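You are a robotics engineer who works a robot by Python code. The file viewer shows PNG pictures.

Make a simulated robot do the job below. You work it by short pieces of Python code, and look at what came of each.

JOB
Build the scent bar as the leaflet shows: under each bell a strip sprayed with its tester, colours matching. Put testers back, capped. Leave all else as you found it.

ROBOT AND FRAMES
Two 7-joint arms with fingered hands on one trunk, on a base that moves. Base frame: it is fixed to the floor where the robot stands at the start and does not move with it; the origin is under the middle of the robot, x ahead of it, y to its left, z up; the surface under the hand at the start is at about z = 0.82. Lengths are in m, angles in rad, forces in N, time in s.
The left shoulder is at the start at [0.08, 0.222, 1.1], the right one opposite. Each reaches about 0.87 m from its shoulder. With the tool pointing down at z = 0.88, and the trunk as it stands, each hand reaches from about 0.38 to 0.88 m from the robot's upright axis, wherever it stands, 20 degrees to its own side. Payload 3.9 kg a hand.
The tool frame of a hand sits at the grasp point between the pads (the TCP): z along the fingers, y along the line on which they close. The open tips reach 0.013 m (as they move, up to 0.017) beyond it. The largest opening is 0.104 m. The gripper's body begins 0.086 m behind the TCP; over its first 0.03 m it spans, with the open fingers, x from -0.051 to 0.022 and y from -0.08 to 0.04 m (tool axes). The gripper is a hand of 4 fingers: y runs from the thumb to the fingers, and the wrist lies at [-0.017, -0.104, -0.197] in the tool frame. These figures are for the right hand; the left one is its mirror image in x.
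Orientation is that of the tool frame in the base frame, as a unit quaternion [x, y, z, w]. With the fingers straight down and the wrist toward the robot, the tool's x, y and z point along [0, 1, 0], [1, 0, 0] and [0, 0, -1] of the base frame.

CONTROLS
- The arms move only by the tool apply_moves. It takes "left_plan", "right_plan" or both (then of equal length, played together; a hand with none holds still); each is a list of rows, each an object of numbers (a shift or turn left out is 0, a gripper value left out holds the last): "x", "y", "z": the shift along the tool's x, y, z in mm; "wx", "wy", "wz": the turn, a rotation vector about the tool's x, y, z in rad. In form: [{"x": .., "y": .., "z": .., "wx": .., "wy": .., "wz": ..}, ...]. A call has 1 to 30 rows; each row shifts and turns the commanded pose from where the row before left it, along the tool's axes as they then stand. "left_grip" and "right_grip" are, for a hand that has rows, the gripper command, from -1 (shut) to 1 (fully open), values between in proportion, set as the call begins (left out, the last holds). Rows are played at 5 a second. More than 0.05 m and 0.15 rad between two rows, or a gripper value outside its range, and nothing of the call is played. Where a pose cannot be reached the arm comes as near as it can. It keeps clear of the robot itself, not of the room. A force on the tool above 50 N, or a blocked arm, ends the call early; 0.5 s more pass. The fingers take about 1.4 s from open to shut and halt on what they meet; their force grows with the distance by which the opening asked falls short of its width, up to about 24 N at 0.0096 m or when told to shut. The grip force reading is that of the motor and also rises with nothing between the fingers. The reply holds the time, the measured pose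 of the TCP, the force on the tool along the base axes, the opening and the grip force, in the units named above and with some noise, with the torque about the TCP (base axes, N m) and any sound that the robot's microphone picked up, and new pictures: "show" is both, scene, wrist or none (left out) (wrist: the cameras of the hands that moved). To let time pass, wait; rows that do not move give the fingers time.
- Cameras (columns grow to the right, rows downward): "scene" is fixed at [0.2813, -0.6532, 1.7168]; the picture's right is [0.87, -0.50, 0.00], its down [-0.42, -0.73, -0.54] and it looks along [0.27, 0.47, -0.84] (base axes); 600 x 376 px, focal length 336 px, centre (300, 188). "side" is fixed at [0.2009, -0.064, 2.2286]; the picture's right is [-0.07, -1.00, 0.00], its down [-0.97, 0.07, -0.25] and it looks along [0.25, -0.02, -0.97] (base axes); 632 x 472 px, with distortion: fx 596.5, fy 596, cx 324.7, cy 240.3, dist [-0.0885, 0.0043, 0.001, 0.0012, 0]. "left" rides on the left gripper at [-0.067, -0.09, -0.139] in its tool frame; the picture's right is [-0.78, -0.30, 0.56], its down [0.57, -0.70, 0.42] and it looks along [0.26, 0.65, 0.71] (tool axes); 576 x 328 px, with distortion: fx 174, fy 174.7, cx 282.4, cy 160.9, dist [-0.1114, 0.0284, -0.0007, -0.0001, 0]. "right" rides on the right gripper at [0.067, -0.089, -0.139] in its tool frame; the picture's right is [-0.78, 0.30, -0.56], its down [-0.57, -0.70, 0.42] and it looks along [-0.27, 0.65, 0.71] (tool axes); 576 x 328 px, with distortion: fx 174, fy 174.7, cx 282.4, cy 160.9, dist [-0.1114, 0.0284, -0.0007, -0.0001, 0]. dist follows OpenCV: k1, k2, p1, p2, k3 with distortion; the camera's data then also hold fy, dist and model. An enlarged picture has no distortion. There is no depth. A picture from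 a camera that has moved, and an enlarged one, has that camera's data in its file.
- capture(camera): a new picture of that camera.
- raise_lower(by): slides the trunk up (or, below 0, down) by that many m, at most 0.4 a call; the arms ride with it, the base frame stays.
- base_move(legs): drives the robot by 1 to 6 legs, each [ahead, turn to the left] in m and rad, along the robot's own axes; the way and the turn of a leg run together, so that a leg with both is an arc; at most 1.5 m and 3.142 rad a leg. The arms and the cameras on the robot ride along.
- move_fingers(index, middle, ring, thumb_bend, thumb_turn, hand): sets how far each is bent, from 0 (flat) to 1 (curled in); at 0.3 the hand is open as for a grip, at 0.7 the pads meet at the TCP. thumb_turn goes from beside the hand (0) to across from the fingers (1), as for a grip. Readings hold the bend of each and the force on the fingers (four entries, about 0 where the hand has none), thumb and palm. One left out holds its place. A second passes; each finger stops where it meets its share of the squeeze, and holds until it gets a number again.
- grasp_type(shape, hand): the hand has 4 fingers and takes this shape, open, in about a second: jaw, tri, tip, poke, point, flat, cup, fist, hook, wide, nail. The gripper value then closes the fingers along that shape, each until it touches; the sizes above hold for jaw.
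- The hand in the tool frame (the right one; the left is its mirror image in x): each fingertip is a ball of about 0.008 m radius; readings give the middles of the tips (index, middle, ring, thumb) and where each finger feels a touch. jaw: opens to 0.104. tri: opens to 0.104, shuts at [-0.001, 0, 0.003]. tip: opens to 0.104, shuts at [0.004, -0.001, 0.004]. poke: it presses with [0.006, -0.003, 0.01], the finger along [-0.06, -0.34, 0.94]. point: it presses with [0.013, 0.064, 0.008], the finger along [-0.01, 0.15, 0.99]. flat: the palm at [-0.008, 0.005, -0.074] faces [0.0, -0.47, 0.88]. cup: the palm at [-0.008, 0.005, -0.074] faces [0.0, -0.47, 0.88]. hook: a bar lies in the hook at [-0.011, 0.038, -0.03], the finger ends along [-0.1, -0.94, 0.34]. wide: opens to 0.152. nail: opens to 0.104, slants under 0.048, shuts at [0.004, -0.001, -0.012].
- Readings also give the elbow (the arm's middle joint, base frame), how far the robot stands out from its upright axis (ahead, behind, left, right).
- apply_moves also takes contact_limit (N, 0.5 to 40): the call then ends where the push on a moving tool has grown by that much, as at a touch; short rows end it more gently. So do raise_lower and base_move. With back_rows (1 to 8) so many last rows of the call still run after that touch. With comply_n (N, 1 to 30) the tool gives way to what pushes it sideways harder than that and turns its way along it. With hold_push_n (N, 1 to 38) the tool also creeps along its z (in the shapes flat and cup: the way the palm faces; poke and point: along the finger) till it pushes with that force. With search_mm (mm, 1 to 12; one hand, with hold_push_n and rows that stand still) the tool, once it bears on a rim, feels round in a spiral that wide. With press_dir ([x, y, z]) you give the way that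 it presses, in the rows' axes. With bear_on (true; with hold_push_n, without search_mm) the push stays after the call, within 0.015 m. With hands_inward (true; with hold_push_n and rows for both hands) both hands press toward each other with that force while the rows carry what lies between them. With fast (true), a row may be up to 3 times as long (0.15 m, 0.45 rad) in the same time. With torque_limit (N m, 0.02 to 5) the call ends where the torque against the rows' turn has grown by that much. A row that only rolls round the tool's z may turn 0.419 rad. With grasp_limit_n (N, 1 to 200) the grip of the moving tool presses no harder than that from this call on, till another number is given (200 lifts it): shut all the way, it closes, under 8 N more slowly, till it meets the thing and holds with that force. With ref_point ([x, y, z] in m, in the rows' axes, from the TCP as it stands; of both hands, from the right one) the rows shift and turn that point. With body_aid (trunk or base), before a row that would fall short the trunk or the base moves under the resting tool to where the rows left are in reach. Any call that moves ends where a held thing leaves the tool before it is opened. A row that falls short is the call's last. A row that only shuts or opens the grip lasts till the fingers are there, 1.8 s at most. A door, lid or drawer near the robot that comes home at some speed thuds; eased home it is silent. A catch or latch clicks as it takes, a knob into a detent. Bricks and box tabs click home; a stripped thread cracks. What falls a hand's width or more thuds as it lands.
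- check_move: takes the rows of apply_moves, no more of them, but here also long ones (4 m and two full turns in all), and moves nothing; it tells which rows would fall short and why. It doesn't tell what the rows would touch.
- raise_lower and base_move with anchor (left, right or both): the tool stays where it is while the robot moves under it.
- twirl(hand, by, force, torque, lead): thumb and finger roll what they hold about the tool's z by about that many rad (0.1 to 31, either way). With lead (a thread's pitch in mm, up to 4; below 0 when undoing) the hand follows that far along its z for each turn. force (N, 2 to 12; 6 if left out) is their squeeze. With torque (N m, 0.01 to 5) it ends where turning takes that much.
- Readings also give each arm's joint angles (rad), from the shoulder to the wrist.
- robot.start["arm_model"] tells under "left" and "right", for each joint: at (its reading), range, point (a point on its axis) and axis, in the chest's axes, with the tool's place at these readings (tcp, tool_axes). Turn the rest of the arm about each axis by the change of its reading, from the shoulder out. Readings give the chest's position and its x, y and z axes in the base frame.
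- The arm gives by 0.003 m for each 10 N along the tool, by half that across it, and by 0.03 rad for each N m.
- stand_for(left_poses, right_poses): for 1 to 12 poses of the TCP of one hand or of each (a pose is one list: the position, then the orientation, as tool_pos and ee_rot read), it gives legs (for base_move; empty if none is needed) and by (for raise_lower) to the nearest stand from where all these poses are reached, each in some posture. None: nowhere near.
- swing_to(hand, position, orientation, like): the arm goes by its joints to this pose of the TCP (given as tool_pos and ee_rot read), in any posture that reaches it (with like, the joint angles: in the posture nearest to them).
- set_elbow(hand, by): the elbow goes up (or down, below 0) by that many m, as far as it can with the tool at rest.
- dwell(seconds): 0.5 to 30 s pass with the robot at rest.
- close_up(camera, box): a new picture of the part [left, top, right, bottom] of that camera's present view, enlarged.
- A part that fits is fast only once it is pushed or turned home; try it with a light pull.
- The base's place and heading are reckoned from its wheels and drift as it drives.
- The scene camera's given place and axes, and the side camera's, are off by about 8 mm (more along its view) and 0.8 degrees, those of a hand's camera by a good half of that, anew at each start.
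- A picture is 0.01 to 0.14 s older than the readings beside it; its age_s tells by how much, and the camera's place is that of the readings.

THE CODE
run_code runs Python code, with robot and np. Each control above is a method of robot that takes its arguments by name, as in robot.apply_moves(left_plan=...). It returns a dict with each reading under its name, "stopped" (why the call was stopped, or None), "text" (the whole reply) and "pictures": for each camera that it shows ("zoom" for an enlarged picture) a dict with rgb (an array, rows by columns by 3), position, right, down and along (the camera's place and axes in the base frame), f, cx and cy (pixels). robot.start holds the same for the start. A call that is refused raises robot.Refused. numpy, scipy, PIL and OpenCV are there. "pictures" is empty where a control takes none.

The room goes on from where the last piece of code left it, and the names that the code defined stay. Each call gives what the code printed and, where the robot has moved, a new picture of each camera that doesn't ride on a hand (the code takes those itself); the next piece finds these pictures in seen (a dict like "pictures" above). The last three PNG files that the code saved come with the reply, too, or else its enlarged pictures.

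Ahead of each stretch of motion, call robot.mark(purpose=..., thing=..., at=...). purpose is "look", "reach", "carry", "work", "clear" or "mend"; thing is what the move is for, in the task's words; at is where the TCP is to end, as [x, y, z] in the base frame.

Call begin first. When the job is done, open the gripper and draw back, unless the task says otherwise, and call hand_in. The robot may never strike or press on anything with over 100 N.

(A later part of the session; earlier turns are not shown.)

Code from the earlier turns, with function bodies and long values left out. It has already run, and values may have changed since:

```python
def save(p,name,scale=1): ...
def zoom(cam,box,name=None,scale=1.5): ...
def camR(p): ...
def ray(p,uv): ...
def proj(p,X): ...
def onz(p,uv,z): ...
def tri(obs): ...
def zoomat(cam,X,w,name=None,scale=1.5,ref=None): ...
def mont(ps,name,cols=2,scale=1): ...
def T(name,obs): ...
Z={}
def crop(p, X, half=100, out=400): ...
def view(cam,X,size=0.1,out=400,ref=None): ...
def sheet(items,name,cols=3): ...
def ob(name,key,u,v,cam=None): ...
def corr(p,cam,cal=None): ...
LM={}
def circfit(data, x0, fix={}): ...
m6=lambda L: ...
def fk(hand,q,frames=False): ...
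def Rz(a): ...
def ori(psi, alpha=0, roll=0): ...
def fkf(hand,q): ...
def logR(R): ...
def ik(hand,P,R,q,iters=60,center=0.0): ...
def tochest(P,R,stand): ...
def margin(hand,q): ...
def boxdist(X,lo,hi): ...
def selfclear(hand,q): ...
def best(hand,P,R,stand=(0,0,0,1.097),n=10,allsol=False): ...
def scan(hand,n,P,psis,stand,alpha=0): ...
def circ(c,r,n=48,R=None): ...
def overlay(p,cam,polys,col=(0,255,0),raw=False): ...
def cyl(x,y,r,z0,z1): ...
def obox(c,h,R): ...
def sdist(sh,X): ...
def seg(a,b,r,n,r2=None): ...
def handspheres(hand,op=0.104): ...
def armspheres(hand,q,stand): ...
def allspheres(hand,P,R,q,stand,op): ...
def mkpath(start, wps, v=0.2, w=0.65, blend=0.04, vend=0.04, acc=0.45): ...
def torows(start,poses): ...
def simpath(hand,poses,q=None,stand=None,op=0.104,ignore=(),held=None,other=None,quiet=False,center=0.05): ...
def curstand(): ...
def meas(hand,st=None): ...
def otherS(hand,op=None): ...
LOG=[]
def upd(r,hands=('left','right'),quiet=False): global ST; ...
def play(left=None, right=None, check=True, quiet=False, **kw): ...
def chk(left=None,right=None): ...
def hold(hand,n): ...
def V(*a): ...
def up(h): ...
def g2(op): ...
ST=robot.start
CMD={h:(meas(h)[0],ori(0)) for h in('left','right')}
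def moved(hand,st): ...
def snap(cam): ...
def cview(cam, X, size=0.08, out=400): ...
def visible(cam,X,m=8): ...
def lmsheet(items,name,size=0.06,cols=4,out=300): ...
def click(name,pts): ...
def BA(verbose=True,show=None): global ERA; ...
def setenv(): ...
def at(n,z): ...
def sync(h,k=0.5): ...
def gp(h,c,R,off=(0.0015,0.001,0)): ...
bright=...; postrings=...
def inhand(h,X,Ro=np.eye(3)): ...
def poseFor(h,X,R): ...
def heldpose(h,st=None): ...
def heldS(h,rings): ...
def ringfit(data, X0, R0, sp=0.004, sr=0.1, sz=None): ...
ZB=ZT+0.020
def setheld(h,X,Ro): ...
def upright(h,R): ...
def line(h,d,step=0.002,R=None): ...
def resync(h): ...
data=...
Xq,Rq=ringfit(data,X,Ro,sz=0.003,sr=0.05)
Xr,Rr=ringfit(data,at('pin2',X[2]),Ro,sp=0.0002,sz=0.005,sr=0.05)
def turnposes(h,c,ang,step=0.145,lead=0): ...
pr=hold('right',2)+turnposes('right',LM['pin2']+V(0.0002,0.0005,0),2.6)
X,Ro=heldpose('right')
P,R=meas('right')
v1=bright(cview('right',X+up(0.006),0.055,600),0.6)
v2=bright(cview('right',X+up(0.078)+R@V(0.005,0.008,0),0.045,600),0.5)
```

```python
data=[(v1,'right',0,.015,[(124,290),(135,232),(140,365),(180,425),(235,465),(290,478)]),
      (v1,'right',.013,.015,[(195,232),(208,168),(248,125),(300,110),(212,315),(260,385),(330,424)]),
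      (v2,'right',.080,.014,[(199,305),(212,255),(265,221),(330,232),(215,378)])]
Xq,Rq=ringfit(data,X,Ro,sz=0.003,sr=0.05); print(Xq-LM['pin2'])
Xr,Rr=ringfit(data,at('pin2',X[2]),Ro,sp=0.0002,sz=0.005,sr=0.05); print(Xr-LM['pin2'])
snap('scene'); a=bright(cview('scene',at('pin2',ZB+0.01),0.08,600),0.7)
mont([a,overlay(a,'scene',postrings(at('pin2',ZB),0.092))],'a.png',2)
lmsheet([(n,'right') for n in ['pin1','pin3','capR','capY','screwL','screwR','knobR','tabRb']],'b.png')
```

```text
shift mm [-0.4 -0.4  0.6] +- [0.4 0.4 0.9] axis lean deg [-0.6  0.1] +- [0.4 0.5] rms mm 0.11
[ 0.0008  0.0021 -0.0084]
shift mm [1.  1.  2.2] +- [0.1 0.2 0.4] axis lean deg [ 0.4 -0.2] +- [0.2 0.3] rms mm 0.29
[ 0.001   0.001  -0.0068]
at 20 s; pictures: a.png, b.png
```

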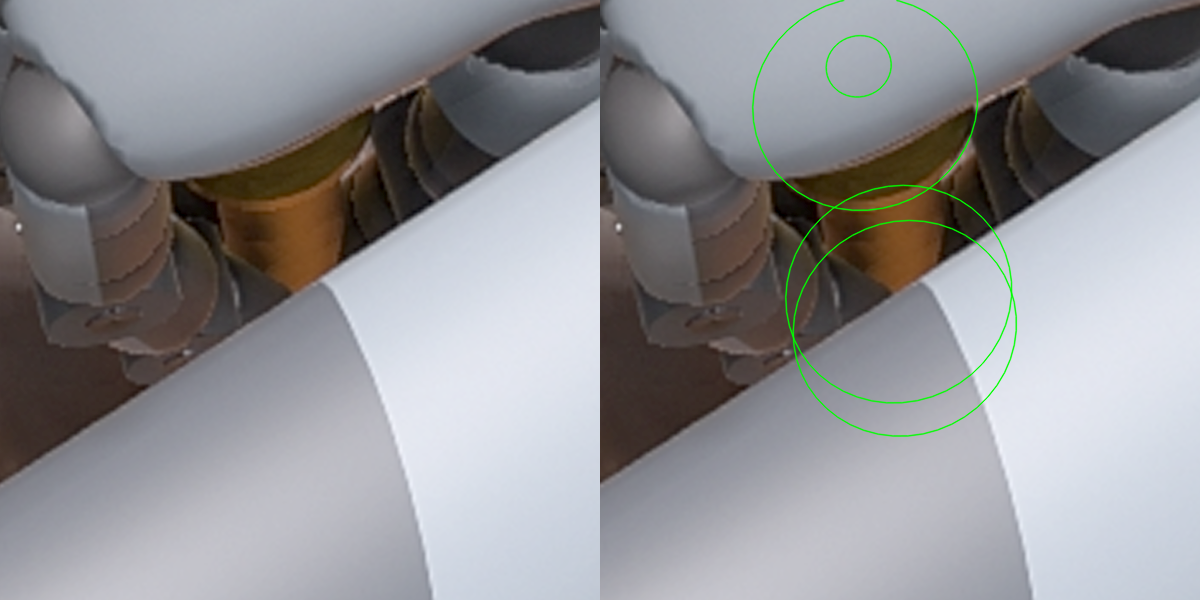

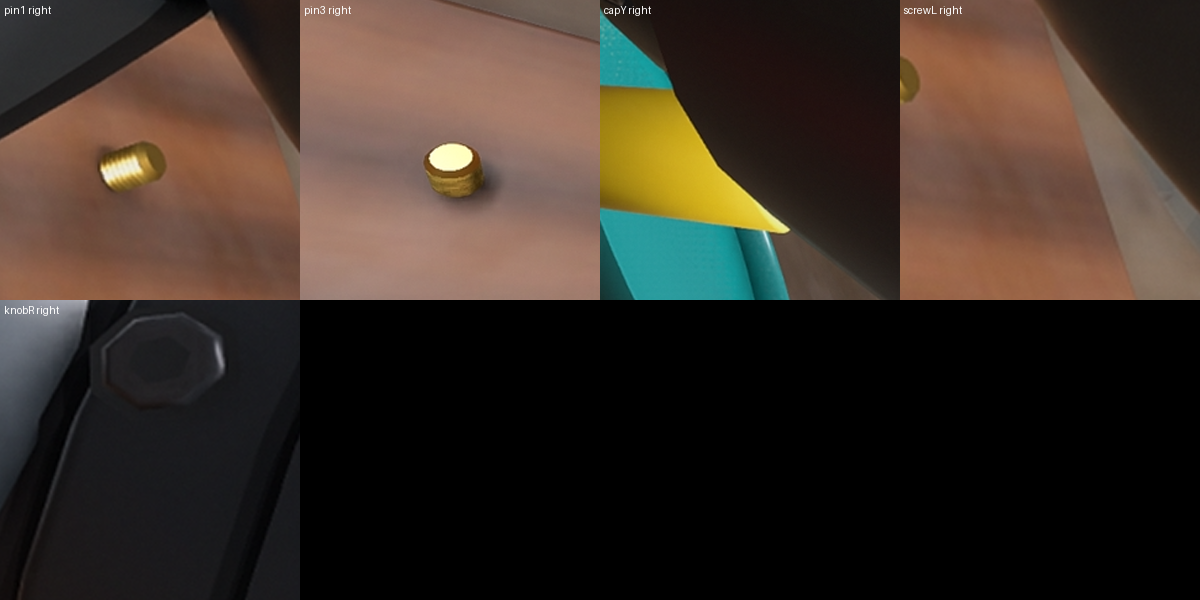

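```python
click('b.png',[(151,160),(451,157)])
BA(show=['pin1','pin2','pin3','postS','postM','tabLa','bLa'])
a=bright(cview('right',LM['pin1']-up(0.005),0.02,700),0.9)
mont([a,overlay(a,'right',[circ(LM['pin1'],0.003)]+[circ(LM['pin1']-up(z),0.004) for z in(0.005,0.010)])],'a.png',2)
```

```text
side [-3.2  5.3  8.9] [-0.22 -0.29 -0.94] +- [2.5 3.8 1.6]
scene [  6.2   0.9 -11.7] [ 0.63 -0.14 -0.91] +- [1.9 1.7 1.3]
left [-1.2 -1.2 -5.1] [0.27 0.01 0.02] +- [0.8 0.8 1.2]
right [-2.2  6.4 -9.7] [-0.01  0.13  0.09] +- [0.7 0.7 0.8]
pin1 [ 0.3689 -0.1982  0.8484] +- [0.5 0.5 1. ]
pin2 [ 0.3787 -0.348   0.8483] +- [0.5 0.5 1. ]
pin3 [ 0.3884 -0.4976  0.8484] +- [0.6 0.6 1. ]
postS [0.672  0.4227 0.8598] +- [1.  0.9 1.2]
postM [0.5401 0.34   0.8857] +- [0.8 0.7 1. ]
tabLa [ 0.3744 -0.106   0.8197] +- [0.5 0.5 1. ]
bLa [ 0.4081 -0.1265  0.8362] +- [0.6 0.6 1.2]
era [-0.     -0.0007  0.0134] rms mm 0.32 bad [('bLb', 'scene', 1.0), ('tabLb', 'scene', 1.0), ('bRa', 'right', 1.1)] shots [0.0002 0.0006 0.0007 0.0007 0.0003 0.0005]
at 20 s; pictures: a.png
```

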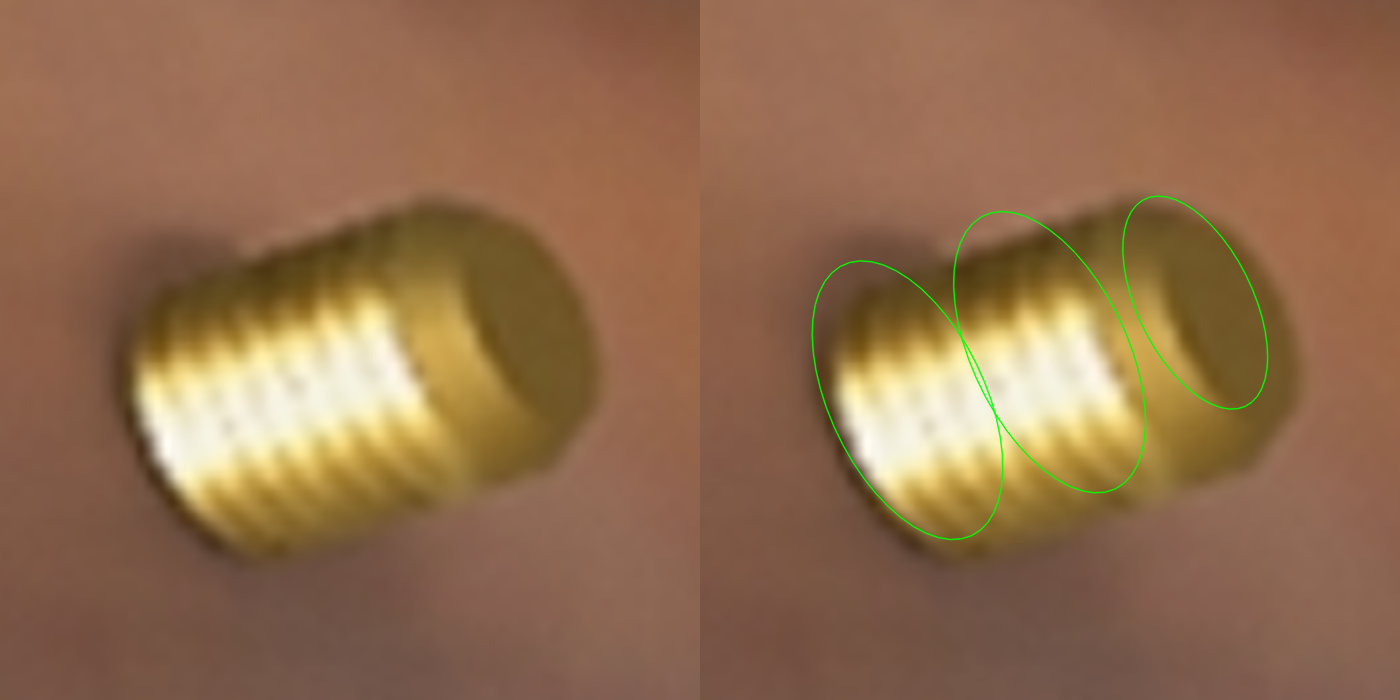

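```python
ZB=LM['pin2'][2]-0.011
sync('right',1)
def psi_of(R): return np.degrees(np.arctan2(R[1,1],R[0,1]))
robot.mark(purpose='work',thing='screw the tall post home',at=at('pin2',0.877).tolist())
r=upd(robot.grasp_type(shape='tip',hand='right'),('right',)); print(r['right_fingertips'],r['right_bend'])
sync('right',0.7)
R=ori(psi_of(CMD['right'][1])); print(psi_of(R))
tp=at('pin2',0.877)-R@V(0.004,-0.001,0)
r=play(right=mkpath(CMD['right'],[(tp,R)],v=0.03)+[(tp,R)]*2,right_grip=g2(0.03)); print(r['right_fingertips'],r['right_bend'])
snap('right'); a=bright(cview('right',at('pin2',ZB+0.04),0.12,700),0.6); v1=bright(cview('right',at('pin2',ZB+0.008),0.055,700),0.6)
mont([overlay(a,'right',postrings(at('pin2',ZB),0.092)),overlay(v1,'right',postrings(at('pin2',ZB),0.092))],'a.png',2)
```

```text
t 21.2 stopped: None {'left_touch': [[-0.0041, 0.0037, 0.0038], [0.0069, 0.007, 0.009], None, [0.0014, -0.0076, 0.0031]], 'right_touch': [None, [-0.0062, 0.0028, -0.0327], None, None]}
  right [ 0.3816 -0.3477  0.8725] dcmd [ 0.7  2.3 -3.9] [-0.5  0.2 -0. ] F [0.3, 15.3, -6.5] T [-0.5, 0.04, -0.01] op 0.0911 gf 0.1 ff [0.0, 15.0, 0.0, 0.0, 0.0, 0.0] 
     q [1.154, 0.777, -1.272, 1.148, -1.356, 1.96, 0.552] elbow [0.1723, -0.4564, 1.1261] chestz 1.1793
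[[0.0122, 0.0566, 0.0036], [-0.0112, -0.002, -0.0392], [-0.0292, -0.0078, -0.0532], [0.0007, -0.0548, 0.0017]] [0.32, 0.89, 0.94, 0.36, 0.98]
160.92799175151674
t 23.1 stopped: None {'left_mean force': [-2.01, 0.31, 4.54], 'left_touch': [[-0.0038, 0.0025, 0.0038], [0.0065, 0.0071, 0.0095], None, [0.0014, -0.0079, 0.002]], 'right_mean force': [4.36, 7.06, -11.05], 'right_touch': [None, [-0.0093, -0.0024, -0.0418], None, None], "right joints allow a turn about the tool's z of": [2.443, -3.491]}
  right [ 0.3784 -0.3463  0.8756] dcmd [-0.6 -2.4 -1.4] [-0.1  0.3 -0.6] F [4.4, 6.5, -9.7] T [-0.31, 0.23, -0.04] op 0.0308 gf 18.0 ff [0.0, 13.7, 0.0, 0.0, 0.0, 0.0] 
     q [1.187, 0.838, -1.326, 1.239, -1.307, 1.873, 0.578] elbow [0.1682, -0.4657, 1.1378] chestz 1.1764
[[0.0081, 0.0176, 0.003], [-0.0118, -0.0036, -0.0412], [-0.03, -0.0081, -0.0547], [0.0008, -0.0176, 0.0029]] [0.64, 0.9, 0.96, 0.6, 1.0]
at 23 s; pictures: scene, side, a.png
```

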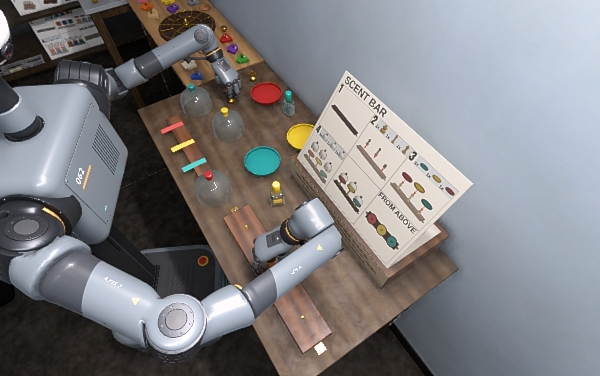

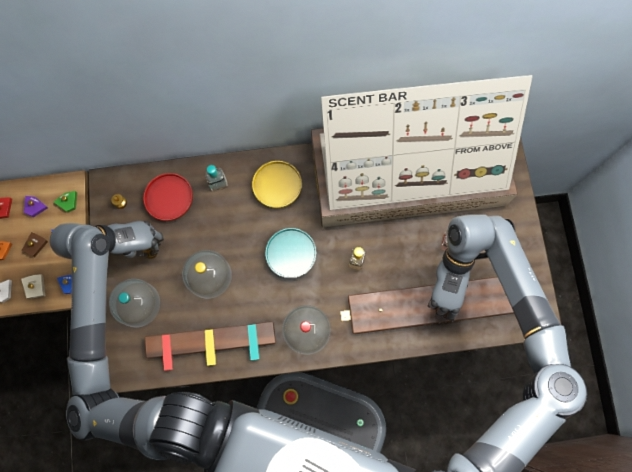

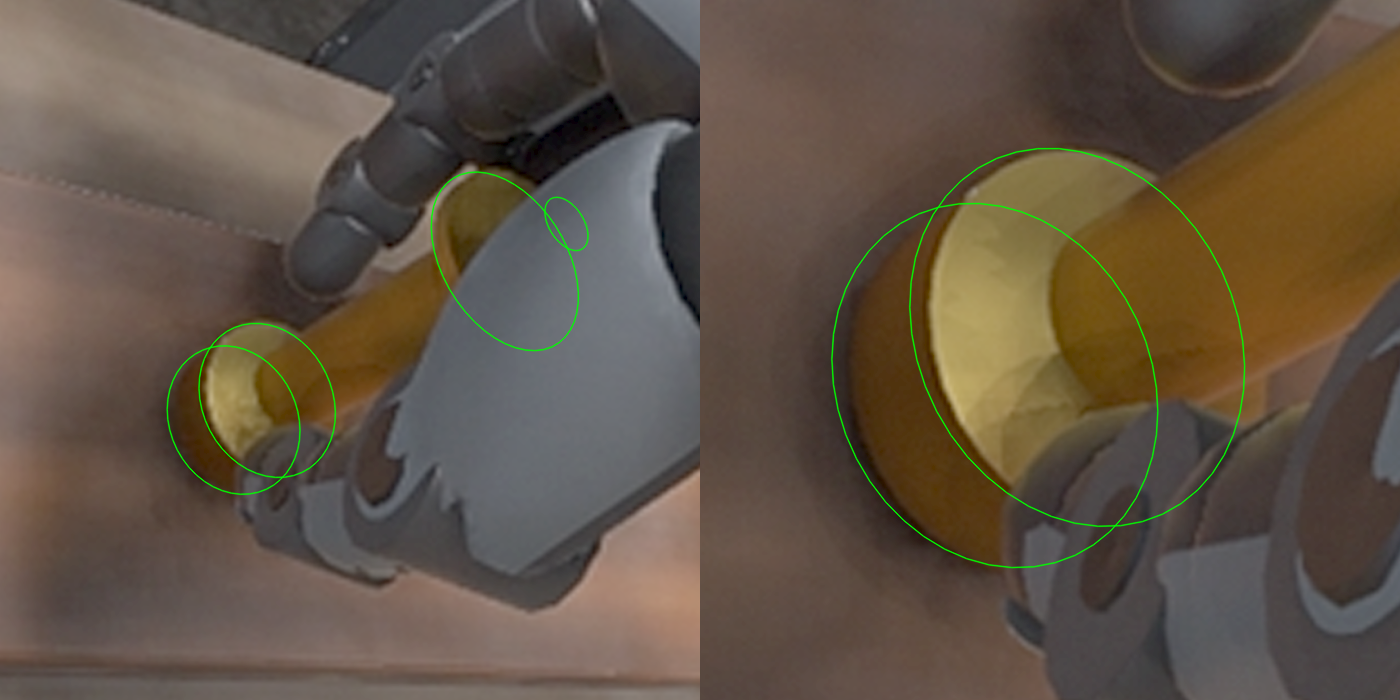

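```python
robot.mark(purpose='mend',thing='free the middle finger from the tall post',at=CMD['right'][0].tolist())
r=upd(robot.move_fingers(hand='right',middle=0.45,ring=0.45,index=0.55,thumb_bend=0.52),('right',)); print(r['right_fingertips'],r['right_bend'])
snap('right'); v1=bright(cview('right',at('pin2',ZB+0.008),0.055,600),0.6); v2=bright(cview('right',at('pin2',ZB+0.08),0.06,600),0.6)
mont([overlay(v1,'right',postrings(at('pin2',ZB),0.092)),overlay(v2,'right',postrings(at('pin2',ZB),0.092))],'a.png',2)
```

```text
t 24.4 stopped: None {'left_mean force': [-0.36, 0.16, 4.07], 'left_touch': [[-0.0035, 0.002, 0.0045], [0.0076, 0.0068, 0.0088], None, [0.0008, -0.0082, 0.0032]], 'right_mean force': [3.2, 5.09, 0.07]}
  right [ 0.3778 -0.3484  0.8785] dcmd [-1.2 -4.5  1.5] [ 0.2  0.1 -0.5] F [-0.4, 0.2, 0.0] T [-0.02, 0.0, 0.0] op 0.0457 gf 0.1 ff [0.1, 0.0, 0.0, 0.1, 0.0, 0.0] 
     q [1.185, 0.853, -1.319, 1.251, -1.304, 1.874, 0.574] elbow [0.1616, -0.4685, 1.1395] chestz 1.1772
[[0.0094, 0.0276, 0.0039], [-0.0107, 0.0132, -0.0178], [-0.0296, 0.001, -0.0306], [-0.0037, -0.0315, 0.0031]] [0.55, 0.75, 0.81, 0.52, 1.0]
at 24 s; pictures: scene, side, a.png
```

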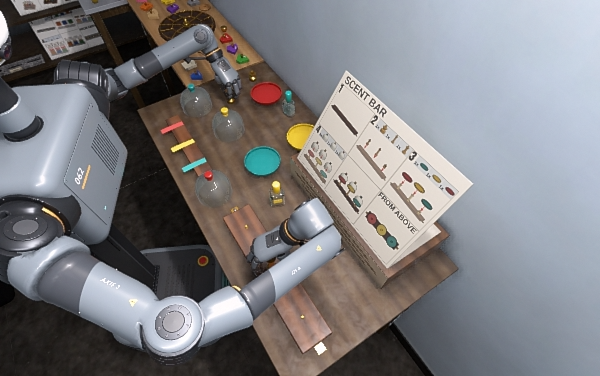

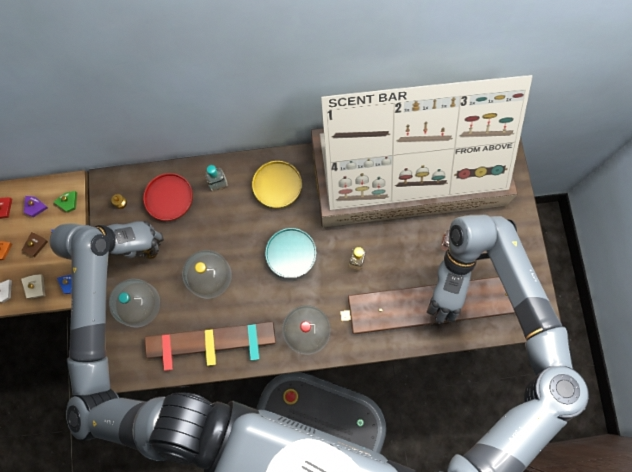

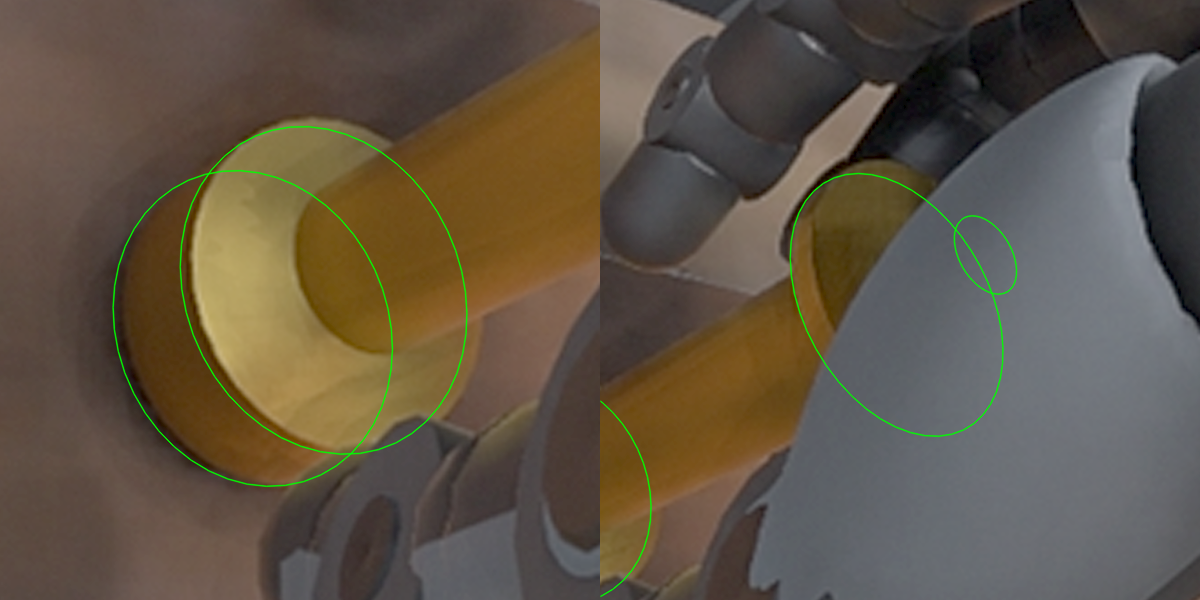

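```python
sync('right',1)
R=ori(psi_of(CMD['right'][1])); tp=at('pin2',0.9322)-R@V(0.004,-0.001,0)
robot.mark(purpose='work',thing='screw the tall post home',at=tp.tolist())
r=play(right=hold('right',1)+mkpath(CMD['right'],[(tp,R)],v=0.08)); print(r['right_fingertips'],r['right_bend'])
snap('right'); v2=bright(cview('right',at('pin2',ZB+0.09),0.08,600),0.6)
P,R=meas('right')
mont([overlay(v2,'right',postrings(at('pin2',ZB+0.0023),0.092)+[P+R@V(0.004,-0.001,0.004)])],'a.png',1)
```

```text
t 25.9 stopped: None {'left_touch': [[-0.0029, 0.0022, 0.0044], [0.0068, 0.0064, 0.009], None, [0.0011, -0.0086, 0.003]], "right joints allow a turn about the tool's z of": [2.443, -3.665]}
  right [ 0.3778 -0.3448  0.9329] dcmd [-1.2 -0.9  0.7] [ 0.4 -0.1  0.1] F [-0.8, 0.1, -0.4] T [-0.01, 0.01, -0.01] op 0.0455 gf 0.1 ff [0.0, 0.0, 0.0, 0.0, 0.1, 0.0] 
     q [1.344, 0.92, -1.447, 1.318, -1.15, 1.868, 0.595] elbow [0.1639, -0.4752, 1.1885] chestz 1.1808
[[0.0094, 0.0276, 0.0039], [-0.0104, 0.0344, -0.0002], [-0.0319, 0.025, -0.0099], [-0.0037, -0.0315, 0.0031]] [0.55, 0.52, 0.61, 0.54, 1.0]
at 26 s; pictures: scene, side, a.png
```

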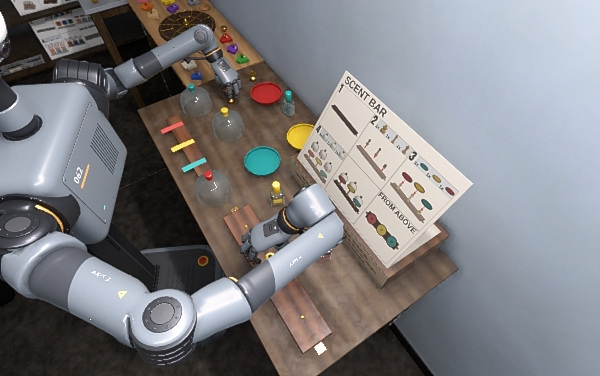

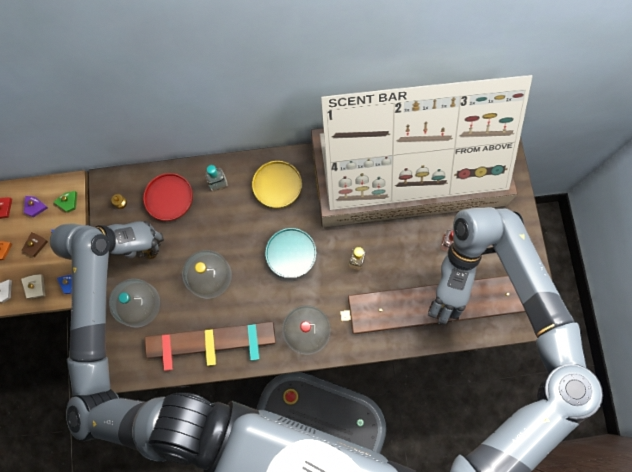

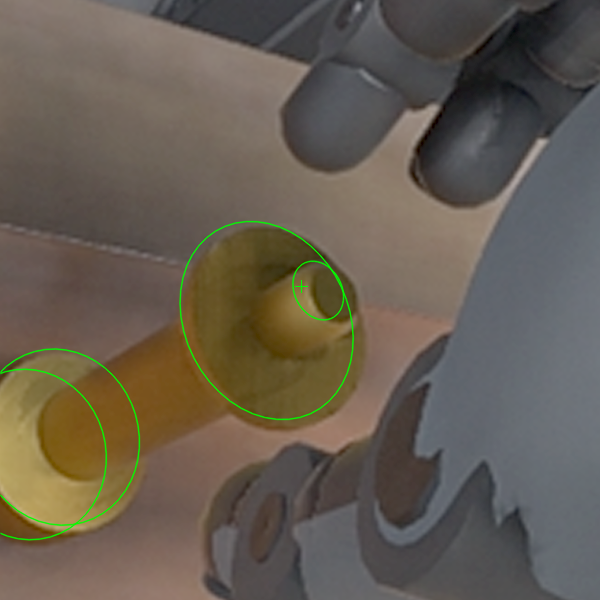

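```python
r=play(right=line('right',CMD['right'][1]@V(-0.002,-0.0008,0.0007),0.003),quiet=True)
r=robot.twirl(hand='right',by=22,force=7,torque=0.06,lead=1.25); upd(r,('right',)); print(r['right_fingertips'],r['right_bend'])
snap('right'); v1=bright(cview('right',at('pin2',ZB+0.008),0.055,600),0.6); v2=bright(cview('right',at('pin2',ZB+0.09),0.06,600),0.6)
mont([overlay(v1,'right',postrings(at('pin2',ZB),0.092)),overlay(v2,'right',postrings(at('pin2',ZB),0.092))],'a.png',2)
```

```text
t 26.6 stopped: not in this shape {'left_touch': [[-0.0034, 0.002, 0.0044], [0.0073, 0.0063, 0.0083], None, [0.0011, -0.0081, 0.0035]], 'fingers rolled': 0.0, 'strokes': 0}
  right [ 0.3791 -0.3438  0.9296] dcmd [-1.4 -1.5 -1.9] [ 0.4 -0.1  0.1] F [0.1, 0.0, 0.5] T [0.0, -0.01, -0.03] op 0.0455 gf 0.1 ff [0.1, 0.0, 0.0, 0.0, 0.0, 0.0] 
     q [1.344, 0.911, -1.447, 1.311, -1.15, 1.868, 0.595] elbow [0.1644, -0.4763, 1.188] chestz 1.1809
[[0.0094, 0.0276, 0.0039], [-0.0111, 0.0391, 0.0035], [-0.0323, 0.0329, -0.0039], [-0.0037, -0.0315, 0.0031]] [0.55, 0.45, 0.53, 0.52, 1.0]
at 27 s; pictures: scene, side, a.png
```

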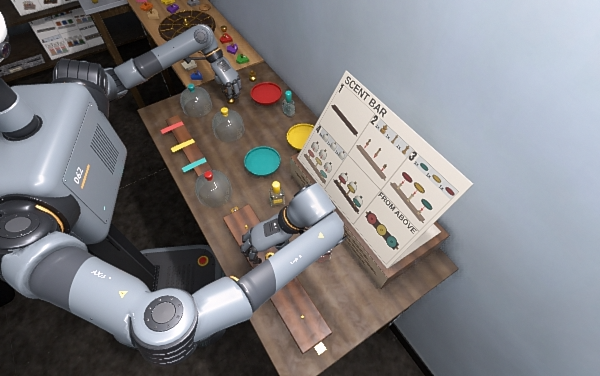

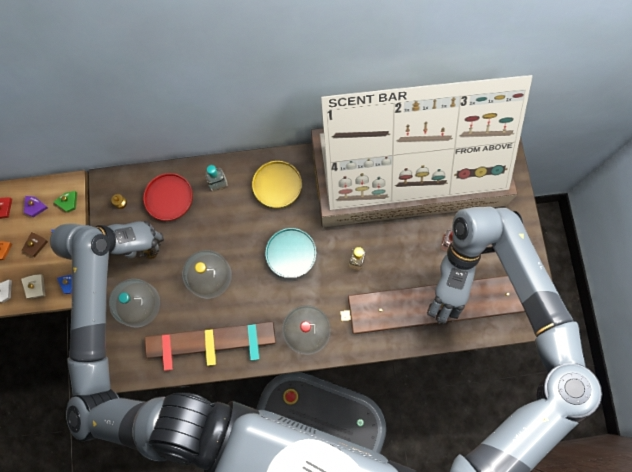

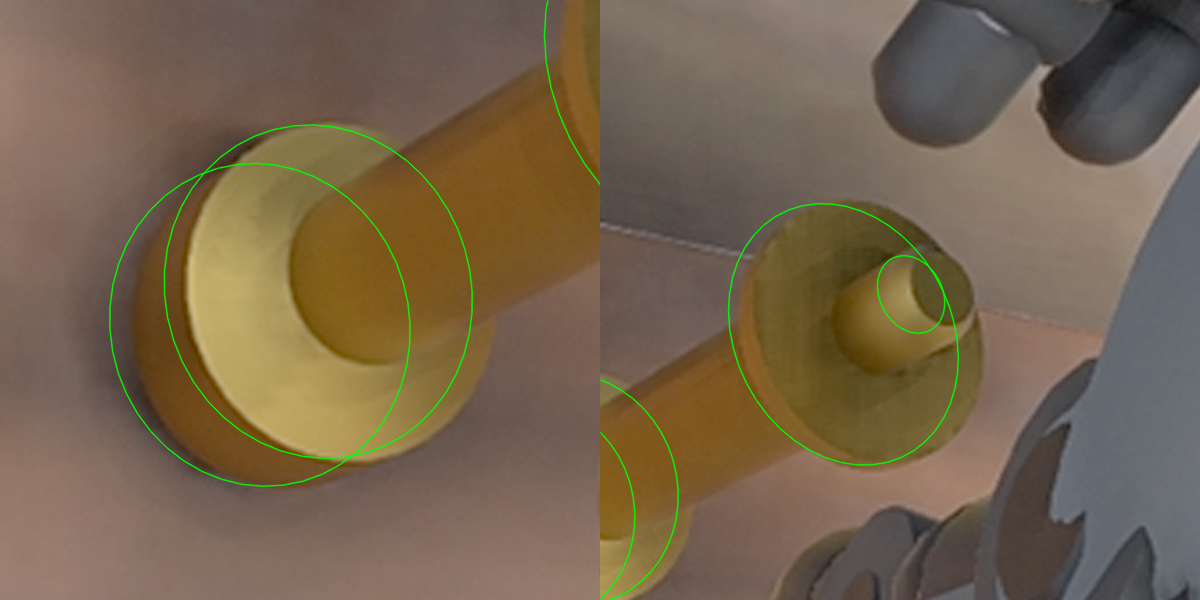

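```python
data=[(v1,'right',0,.015,[(134,315),(150,395),(200,457),(270,485)]),
      (v1,'right',.013,.015,[(188,280),(205,195),(260,140),(330,122),(210,368),(270,435),(360,463),(450,420)]),
      (v2,'right',.080,.014,[(155,305),(175,230),(248,200),(383,355),(350,440),(290,463),(200,410)])]
Xq,Rq=ringfit(data,at('pin2',ZB+0.002),np.eye(3),sz=0.003,sr=0.01); print(Xq-at('pin2',ZB))
P,R=meas('right'); print('flange top in tool',R.T@(Xq+Rq[:,2]*0.08-P))
def fkbase(h,st=None):
    st=st or ST; p,r,_,_=fkf(h,np.array(st[h+'_joint angles'])); A=np.array(st['chest axes']).T; return A@p+st['chest position']
for st in LOG[-4:]: print(st['t'],np.array(st['right_tool_pos']),fkbase('right',st))
```

```text
shift mm [0.7 0.8 1.6] +- [0.2 0.3 0.8] axis lean deg [-0.2  0.1] +- [0.2 0.2] rms mm 0.22
[0.0007 0.0008 0.0036]
flange top in tool [ 0.0031 -0.001   0.0086]
24.4 [ 0.3778 -0.3484  0.8785] [ 0.3781 -0.3491  0.8787]
25.9 [ 0.3778 -0.3448  0.9329] [ 0.3757 -0.3447  0.9322]
26.6 [ 0.3791 -0.3438  0.9296] [ 0.3774 -0.3428  0.9313]
26.6 [ 0.3791 -0.3438  0.9296] [ 0.3774 -0.3428  0.9313]
at 27 s; pictures: none, as the robot has not moved
```

```python
pr=line('right',up(0.0027),0.003); r=play(right=pr+pr[-1:]*5,right_grip=g2(0.024)); print(r['right_fingertips'],r['right_bend'],r['right_shape'])
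r=robot.twirl(hand='right',by=22,force=7,torque=0.06,lead=1.25); upd(r,('right',)); print(r['right_fingertips'],r['right_bend'])
snap('right'); v1=bright(cview('right',at('pin2',ZB+0.008),0.055,600),0.6); v2=bright(cview('right',at('pin2',ZB+0.09),0.06,600),0.6)
mont([overlay(v1,'right',postrings(at('pin2',ZB),0.092)),overlay(v2,'right',postrings(at('pin2',ZB),0.092))],'a.png',2)
```

```text
t 28.3 stopped: None {'left_mean force': [0.14, 0.42, 3.27], 'left_touch': [[-0.0028, 0.0017, 0.0038], [0.0067, 0.007, 0.0091], None, [0.0013, -0.0083, 0.0028]], 'right_mean force': [-0.21, -0.19, 0.26], 'right_touch': [None, None, None, [0.0011, -0.015, 0.0092]], "right joints allow a turn about the tool's z of": [2.443, -3.665]}
  right [ 0.3802 -0.3408  0.9349] dcmd [-0.3  1.5  0.7] [ 0.4 -0.1  0.1] F [-0.4, -0.9, 0.8] T [0.0, -0.01, -0.01] op 0.0215 gf 0.0 ff [0.0, 0.0, 0.0, 0.0, 0.3, 0.0] 
     q [1.347, 0.913, -1.443, 1.312, -1.148, 1.871, 0.599] elbow [0.1641, -0.4747, 1.1902] chestz 1.1809
[[0.0085, 0.0166, 0.0037], [-0.0112, -0.004, -0.0463], [-0.0299, -0.0077, -0.0536], [0.0001, -0.0167, 0.0031]] [0.63, 0.94, 0.95, 0.62, 1.0] tip
t 102.5 stopped: the twist at the wrist rose to the torque asked for {'left_mean force': [-0.5, -0.06, 3.19], 'left_touch': [[-0.0021, 0.0073, -0.0242], [0.009, 0.0082, 0.0055], None, [0.0029, -0.0062, 0.0024]], 'right_mean force': [-0.26, 0.21, 0.24], 'fingers rolled': 15.272, 'strokes': 10}
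  right [ 0.379  -0.348   0.9321] dcmd [-1.5 -5.7 -2.1] [-2.3 -0.7 84.2] F [0.2, -0.3, -0.8] T [-0.03, 0.0, -0.02] op 0.0184 gf 0.1 ff [0.0, 0.0, 0.1, 0.0, 0.1, 0.1] 
     q [1.471, 0.944, -1.485, 1.751, -1.82, 1.916, -0.457] elbow [0.1621, -0.47, 1.2213] chestz 1.1809
[[0.0082, 0.0149, 0.0028], [-0.0109, -0.0037, -0.0459], [-0.0299, -0.0077, -0.0536], [0.0001, -0.0167, 0.0031]] [0.64, 0.93, 0.95, 0.63, 1.0]
at 103 s; pictures: scene, side, a.png
```

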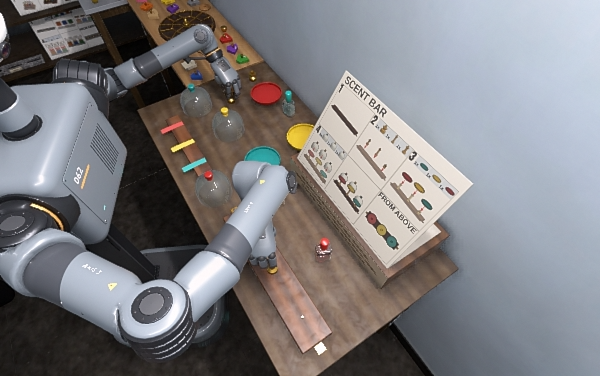

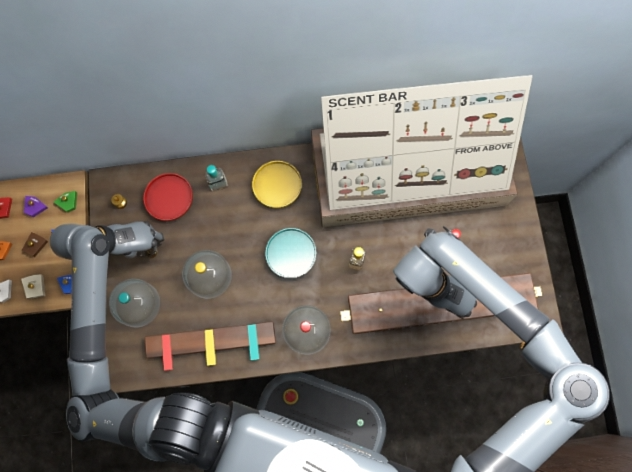

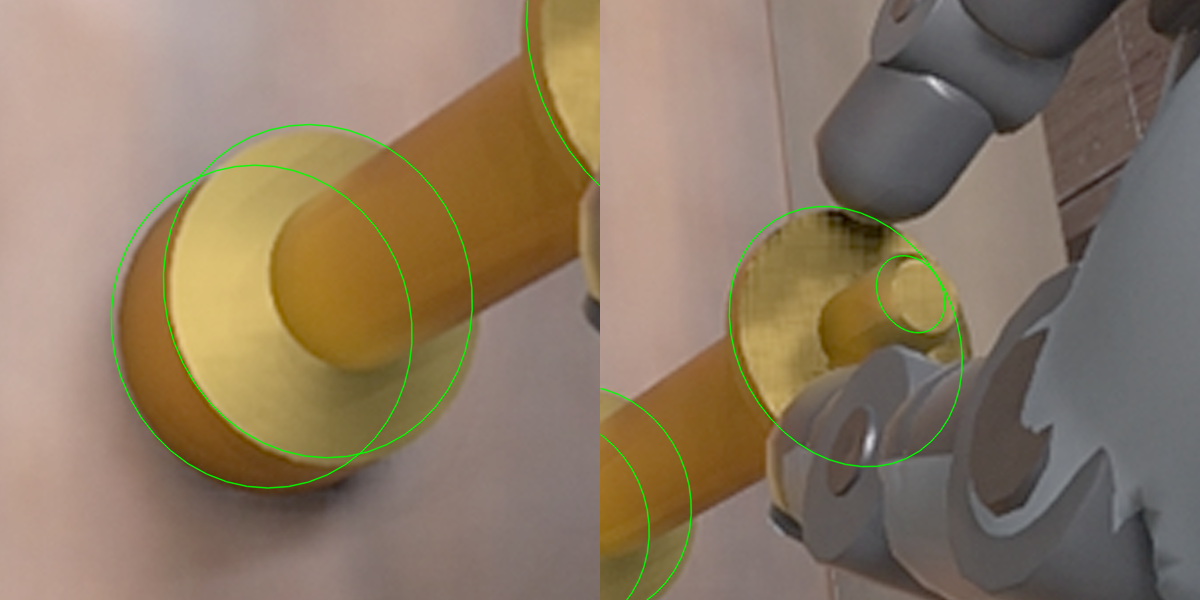

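```python
CMD['right']=meas('right'); psi0=psi_of(CMD['right'][1])
r=play(right=hold('right',1),right_grip=-1); print(r['right_fingertips'])
pr=turnposes('right',LM['pin2']+V(0.0005,0.0005,0),0.9,step=0.06)
r=play(right=pr,torque_limit=0.12); print('turned',psi0-psi_of(meas('right')[1]))
```

```text
t 103.8 stopped: None {'left_mean force': [-0.67, -0.16, 3.27], 'left_touch': [[-0.0022, 0.0069, -0.0239], [0.0093, 0.0088, 0.0067], None, [0.0017, -0.0062, 0.0029]], 'right_mean force': [0.63, -0.59, 0.42], 'right_touch': [[0.0015, 0.0122, 0.0117], None, None, [-0.0025, -0.0084, 0.0064]], "right joints allow a turn about the tool's z of": [3.84, -2.094]}
  right [ 0.3798 -0.3481  0.9319] dcmd [ 0.8 -0.1 -0.2] [-0.2 -0.1 -0. ] F [2.0, -1.6, 0.3] T [-0.11, -0.01, -0.03] op 0.0075 gf 24.2 ff [20.7, 0.0, 0.0, 0.1, 19.5, 0.0] 
     q [1.471, 0.942, -1.487, 1.749, -1.822, 1.918, -0.456] elbow [0.1643, -0.4695, 1.2224] chestz 1.1799
[[0.0084, 0.0108, 0.0033], [-0.0104, -0.0035, -0.0513], [-0.03, -0.0069, -0.0592], [-0.0023, -0.0121, 0.003]]
t 107.4 stopped: None {'left_touch': [[-0.0021, 0.0039, -0.0238], [0.009, 0.0083, 0.0053], None, [0.0021, -0.0062, 0.0036]], 'right_touch': [[0.003, 0.0126, 0.0117], None, None, [-0.0009, -0.0089, 0.0066]], "right joints allow a turn about the tool's z of": [2.967, -2.967]}
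  right [ 0.3795 -0.3483  0.9318] dcmd [ 0.8 -0.6 -0.3] [-0.   0.3 -0. ] F [1.8, -2.7, -0.1] T [-0.08, 0.05, 0.02] op 0.0068 gf 24.0 ff [19.6, 0.0, 0.0, 0.0, 19.9, 0.0] 
     q [1.635, 0.846, -1.805, 1.401, -1.21, 1.819, 0.147] elbow [0.1942, -0.4444, 1.2512] chestz 1.183
turned 51.58807102892368
at 107 s; pictures: scene, side
```

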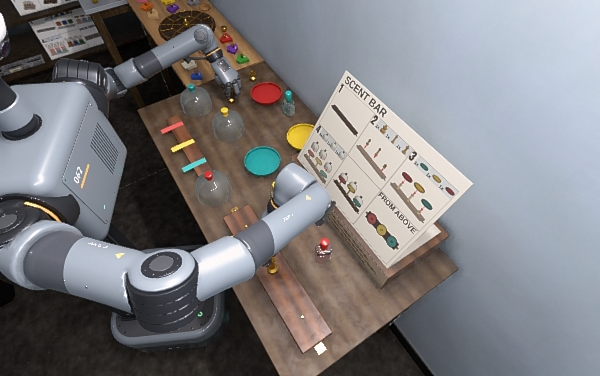

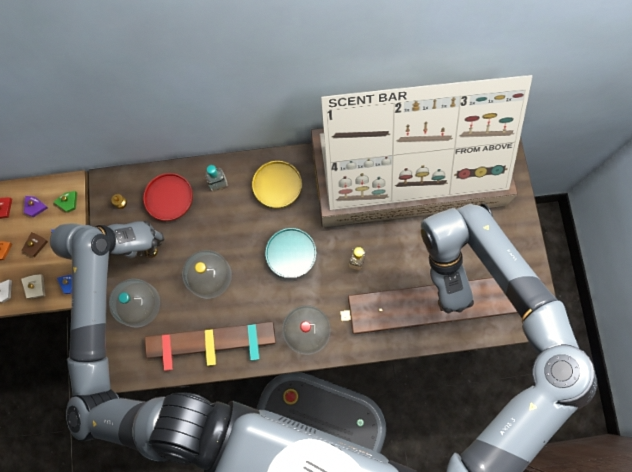

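```python
print(ST['right_fingertips'])
psi0=psi_of(CMD['right'][1])
pr=turnposes('right',LM['pin2']+V(0.0008,0.0,0),2.4,step=0.12)
simpath('right',pr,op=0.01,ignore=['board'],other=otherS('right'))
r=play(right=pr,torque_limit=0.12); print('turned',(psi0-psi_of(meas('right')[1]))%360,r['right_fingertips'])
snap('right'); v1=bright(cview('right',at('pin2',ZB+0.008),0.055,600),0.6); v2=bright(cview('right',at('pin2',ZB+0.09),0.06,600),0.6)
mont([overlay(v1,'right',postrings(at('pin2',ZB),0.092)),overlay(v2,'right',postrings(at('pin2',ZB),0.092))],'a.png',2)
```

```text
[[0.0084, 0.0108, 0.0033], [-0.0109, -0.0034, -0.0574], [-0.0296, -0.0052, -0.0635], [-0.0031, -0.011, 0.0022]]
right rows 20 ikerr 0.000 margin 0.21 self 0.136 dq 0.12 elbowz 1.22 [] q [ 1.3   1.45 -1.62  1.8  -0.8   0.79  1.95]
t 111.7 stopped: None {'left_touch': [[-0.0021, 0.0047, -0.0241], [0.0094, 0.0073, 0.0066], None, [0.0026, -0.0063, 0.0028]], 'right_touch': [[0.003, 0.0121, 0.0127], None, None, [-0.0016, -0.0084, 0.0071]], "right joints allow a turn about the tool's z of": [0.698, -5.411]}
  right [ 0.3809 -0.3476  0.9324] dcmd [0.7 0.1 0.3] [ 0.5 -0.1 -0.1] F [-4.9, 0.5, 0.4] T [0.03, 0.03, 0.03] op 0.0071 gf 24.2 ff [19.1, 0.0, 0.1, 0.0, 19.7, 0.0] 
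     q [1.438, 1.457, -1.794, 1.817, -0.705, 0.749, 1.883] elbow [0.0306, -0.5224, 1.2519] chestz 1.1823
turned 137.59424393756578 [[0.0084, 0.0108, 0.0033], [-0.0109, -0.0034, -0.0574], [-0.0296, -0.0052, -0.0635], [-0.0019, -0.0109, 0.0019]]
at 112 s; pictures: scene, side, a.png
```

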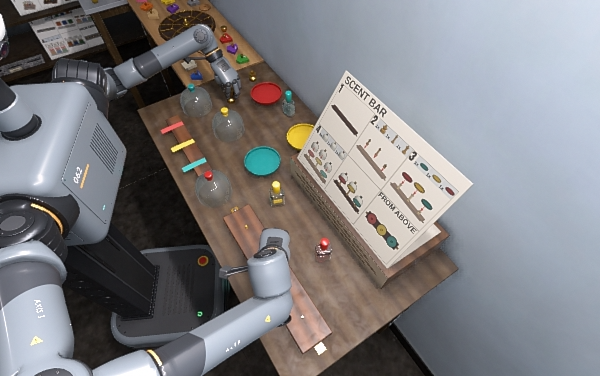

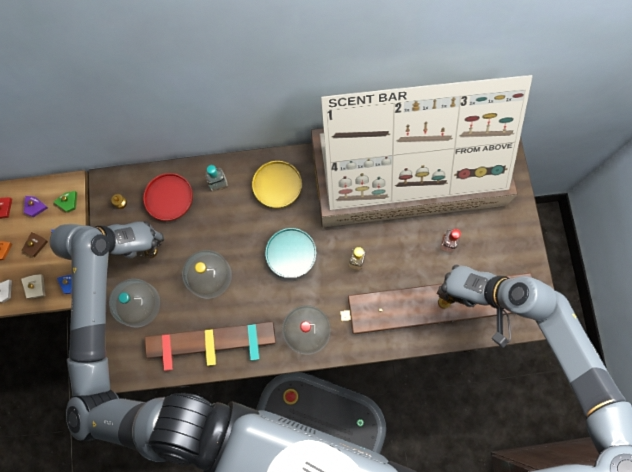

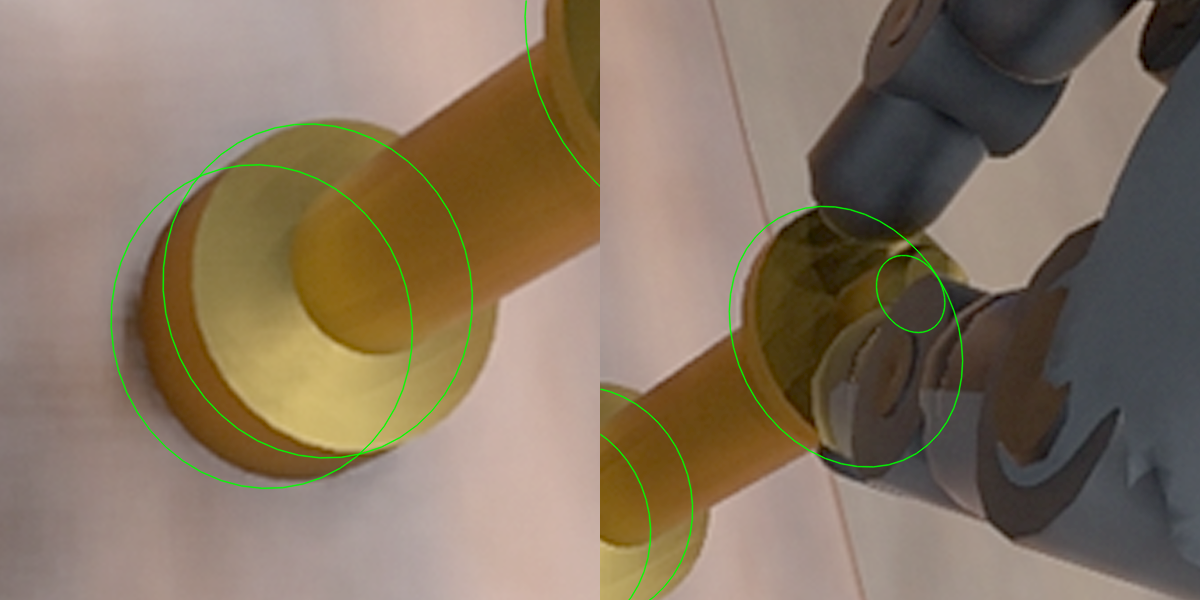

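```python
snap('side');snap('scene');snap('left')
ims=[]
for c in('side','scene','left'):
    if visible(c,at('pin2',ZB),2):
        a=bright(cview(c,at('pin2',ZB+0.01),0.06,600),0.7); Z['g',c]=a; ims.append(overlay(a,c,postrings(at('pin2',ZB),0.092)))
mont(ims,'a.png',3)
lmsheet([(n,'right') for n in ['pin1','pin3','capR','capY','screwL','screwR','knobR','tabLa','knobY','bLa','bLb','capT']],'b.png')
```

```text
at 112 s; pictures: a.png, b.png
```

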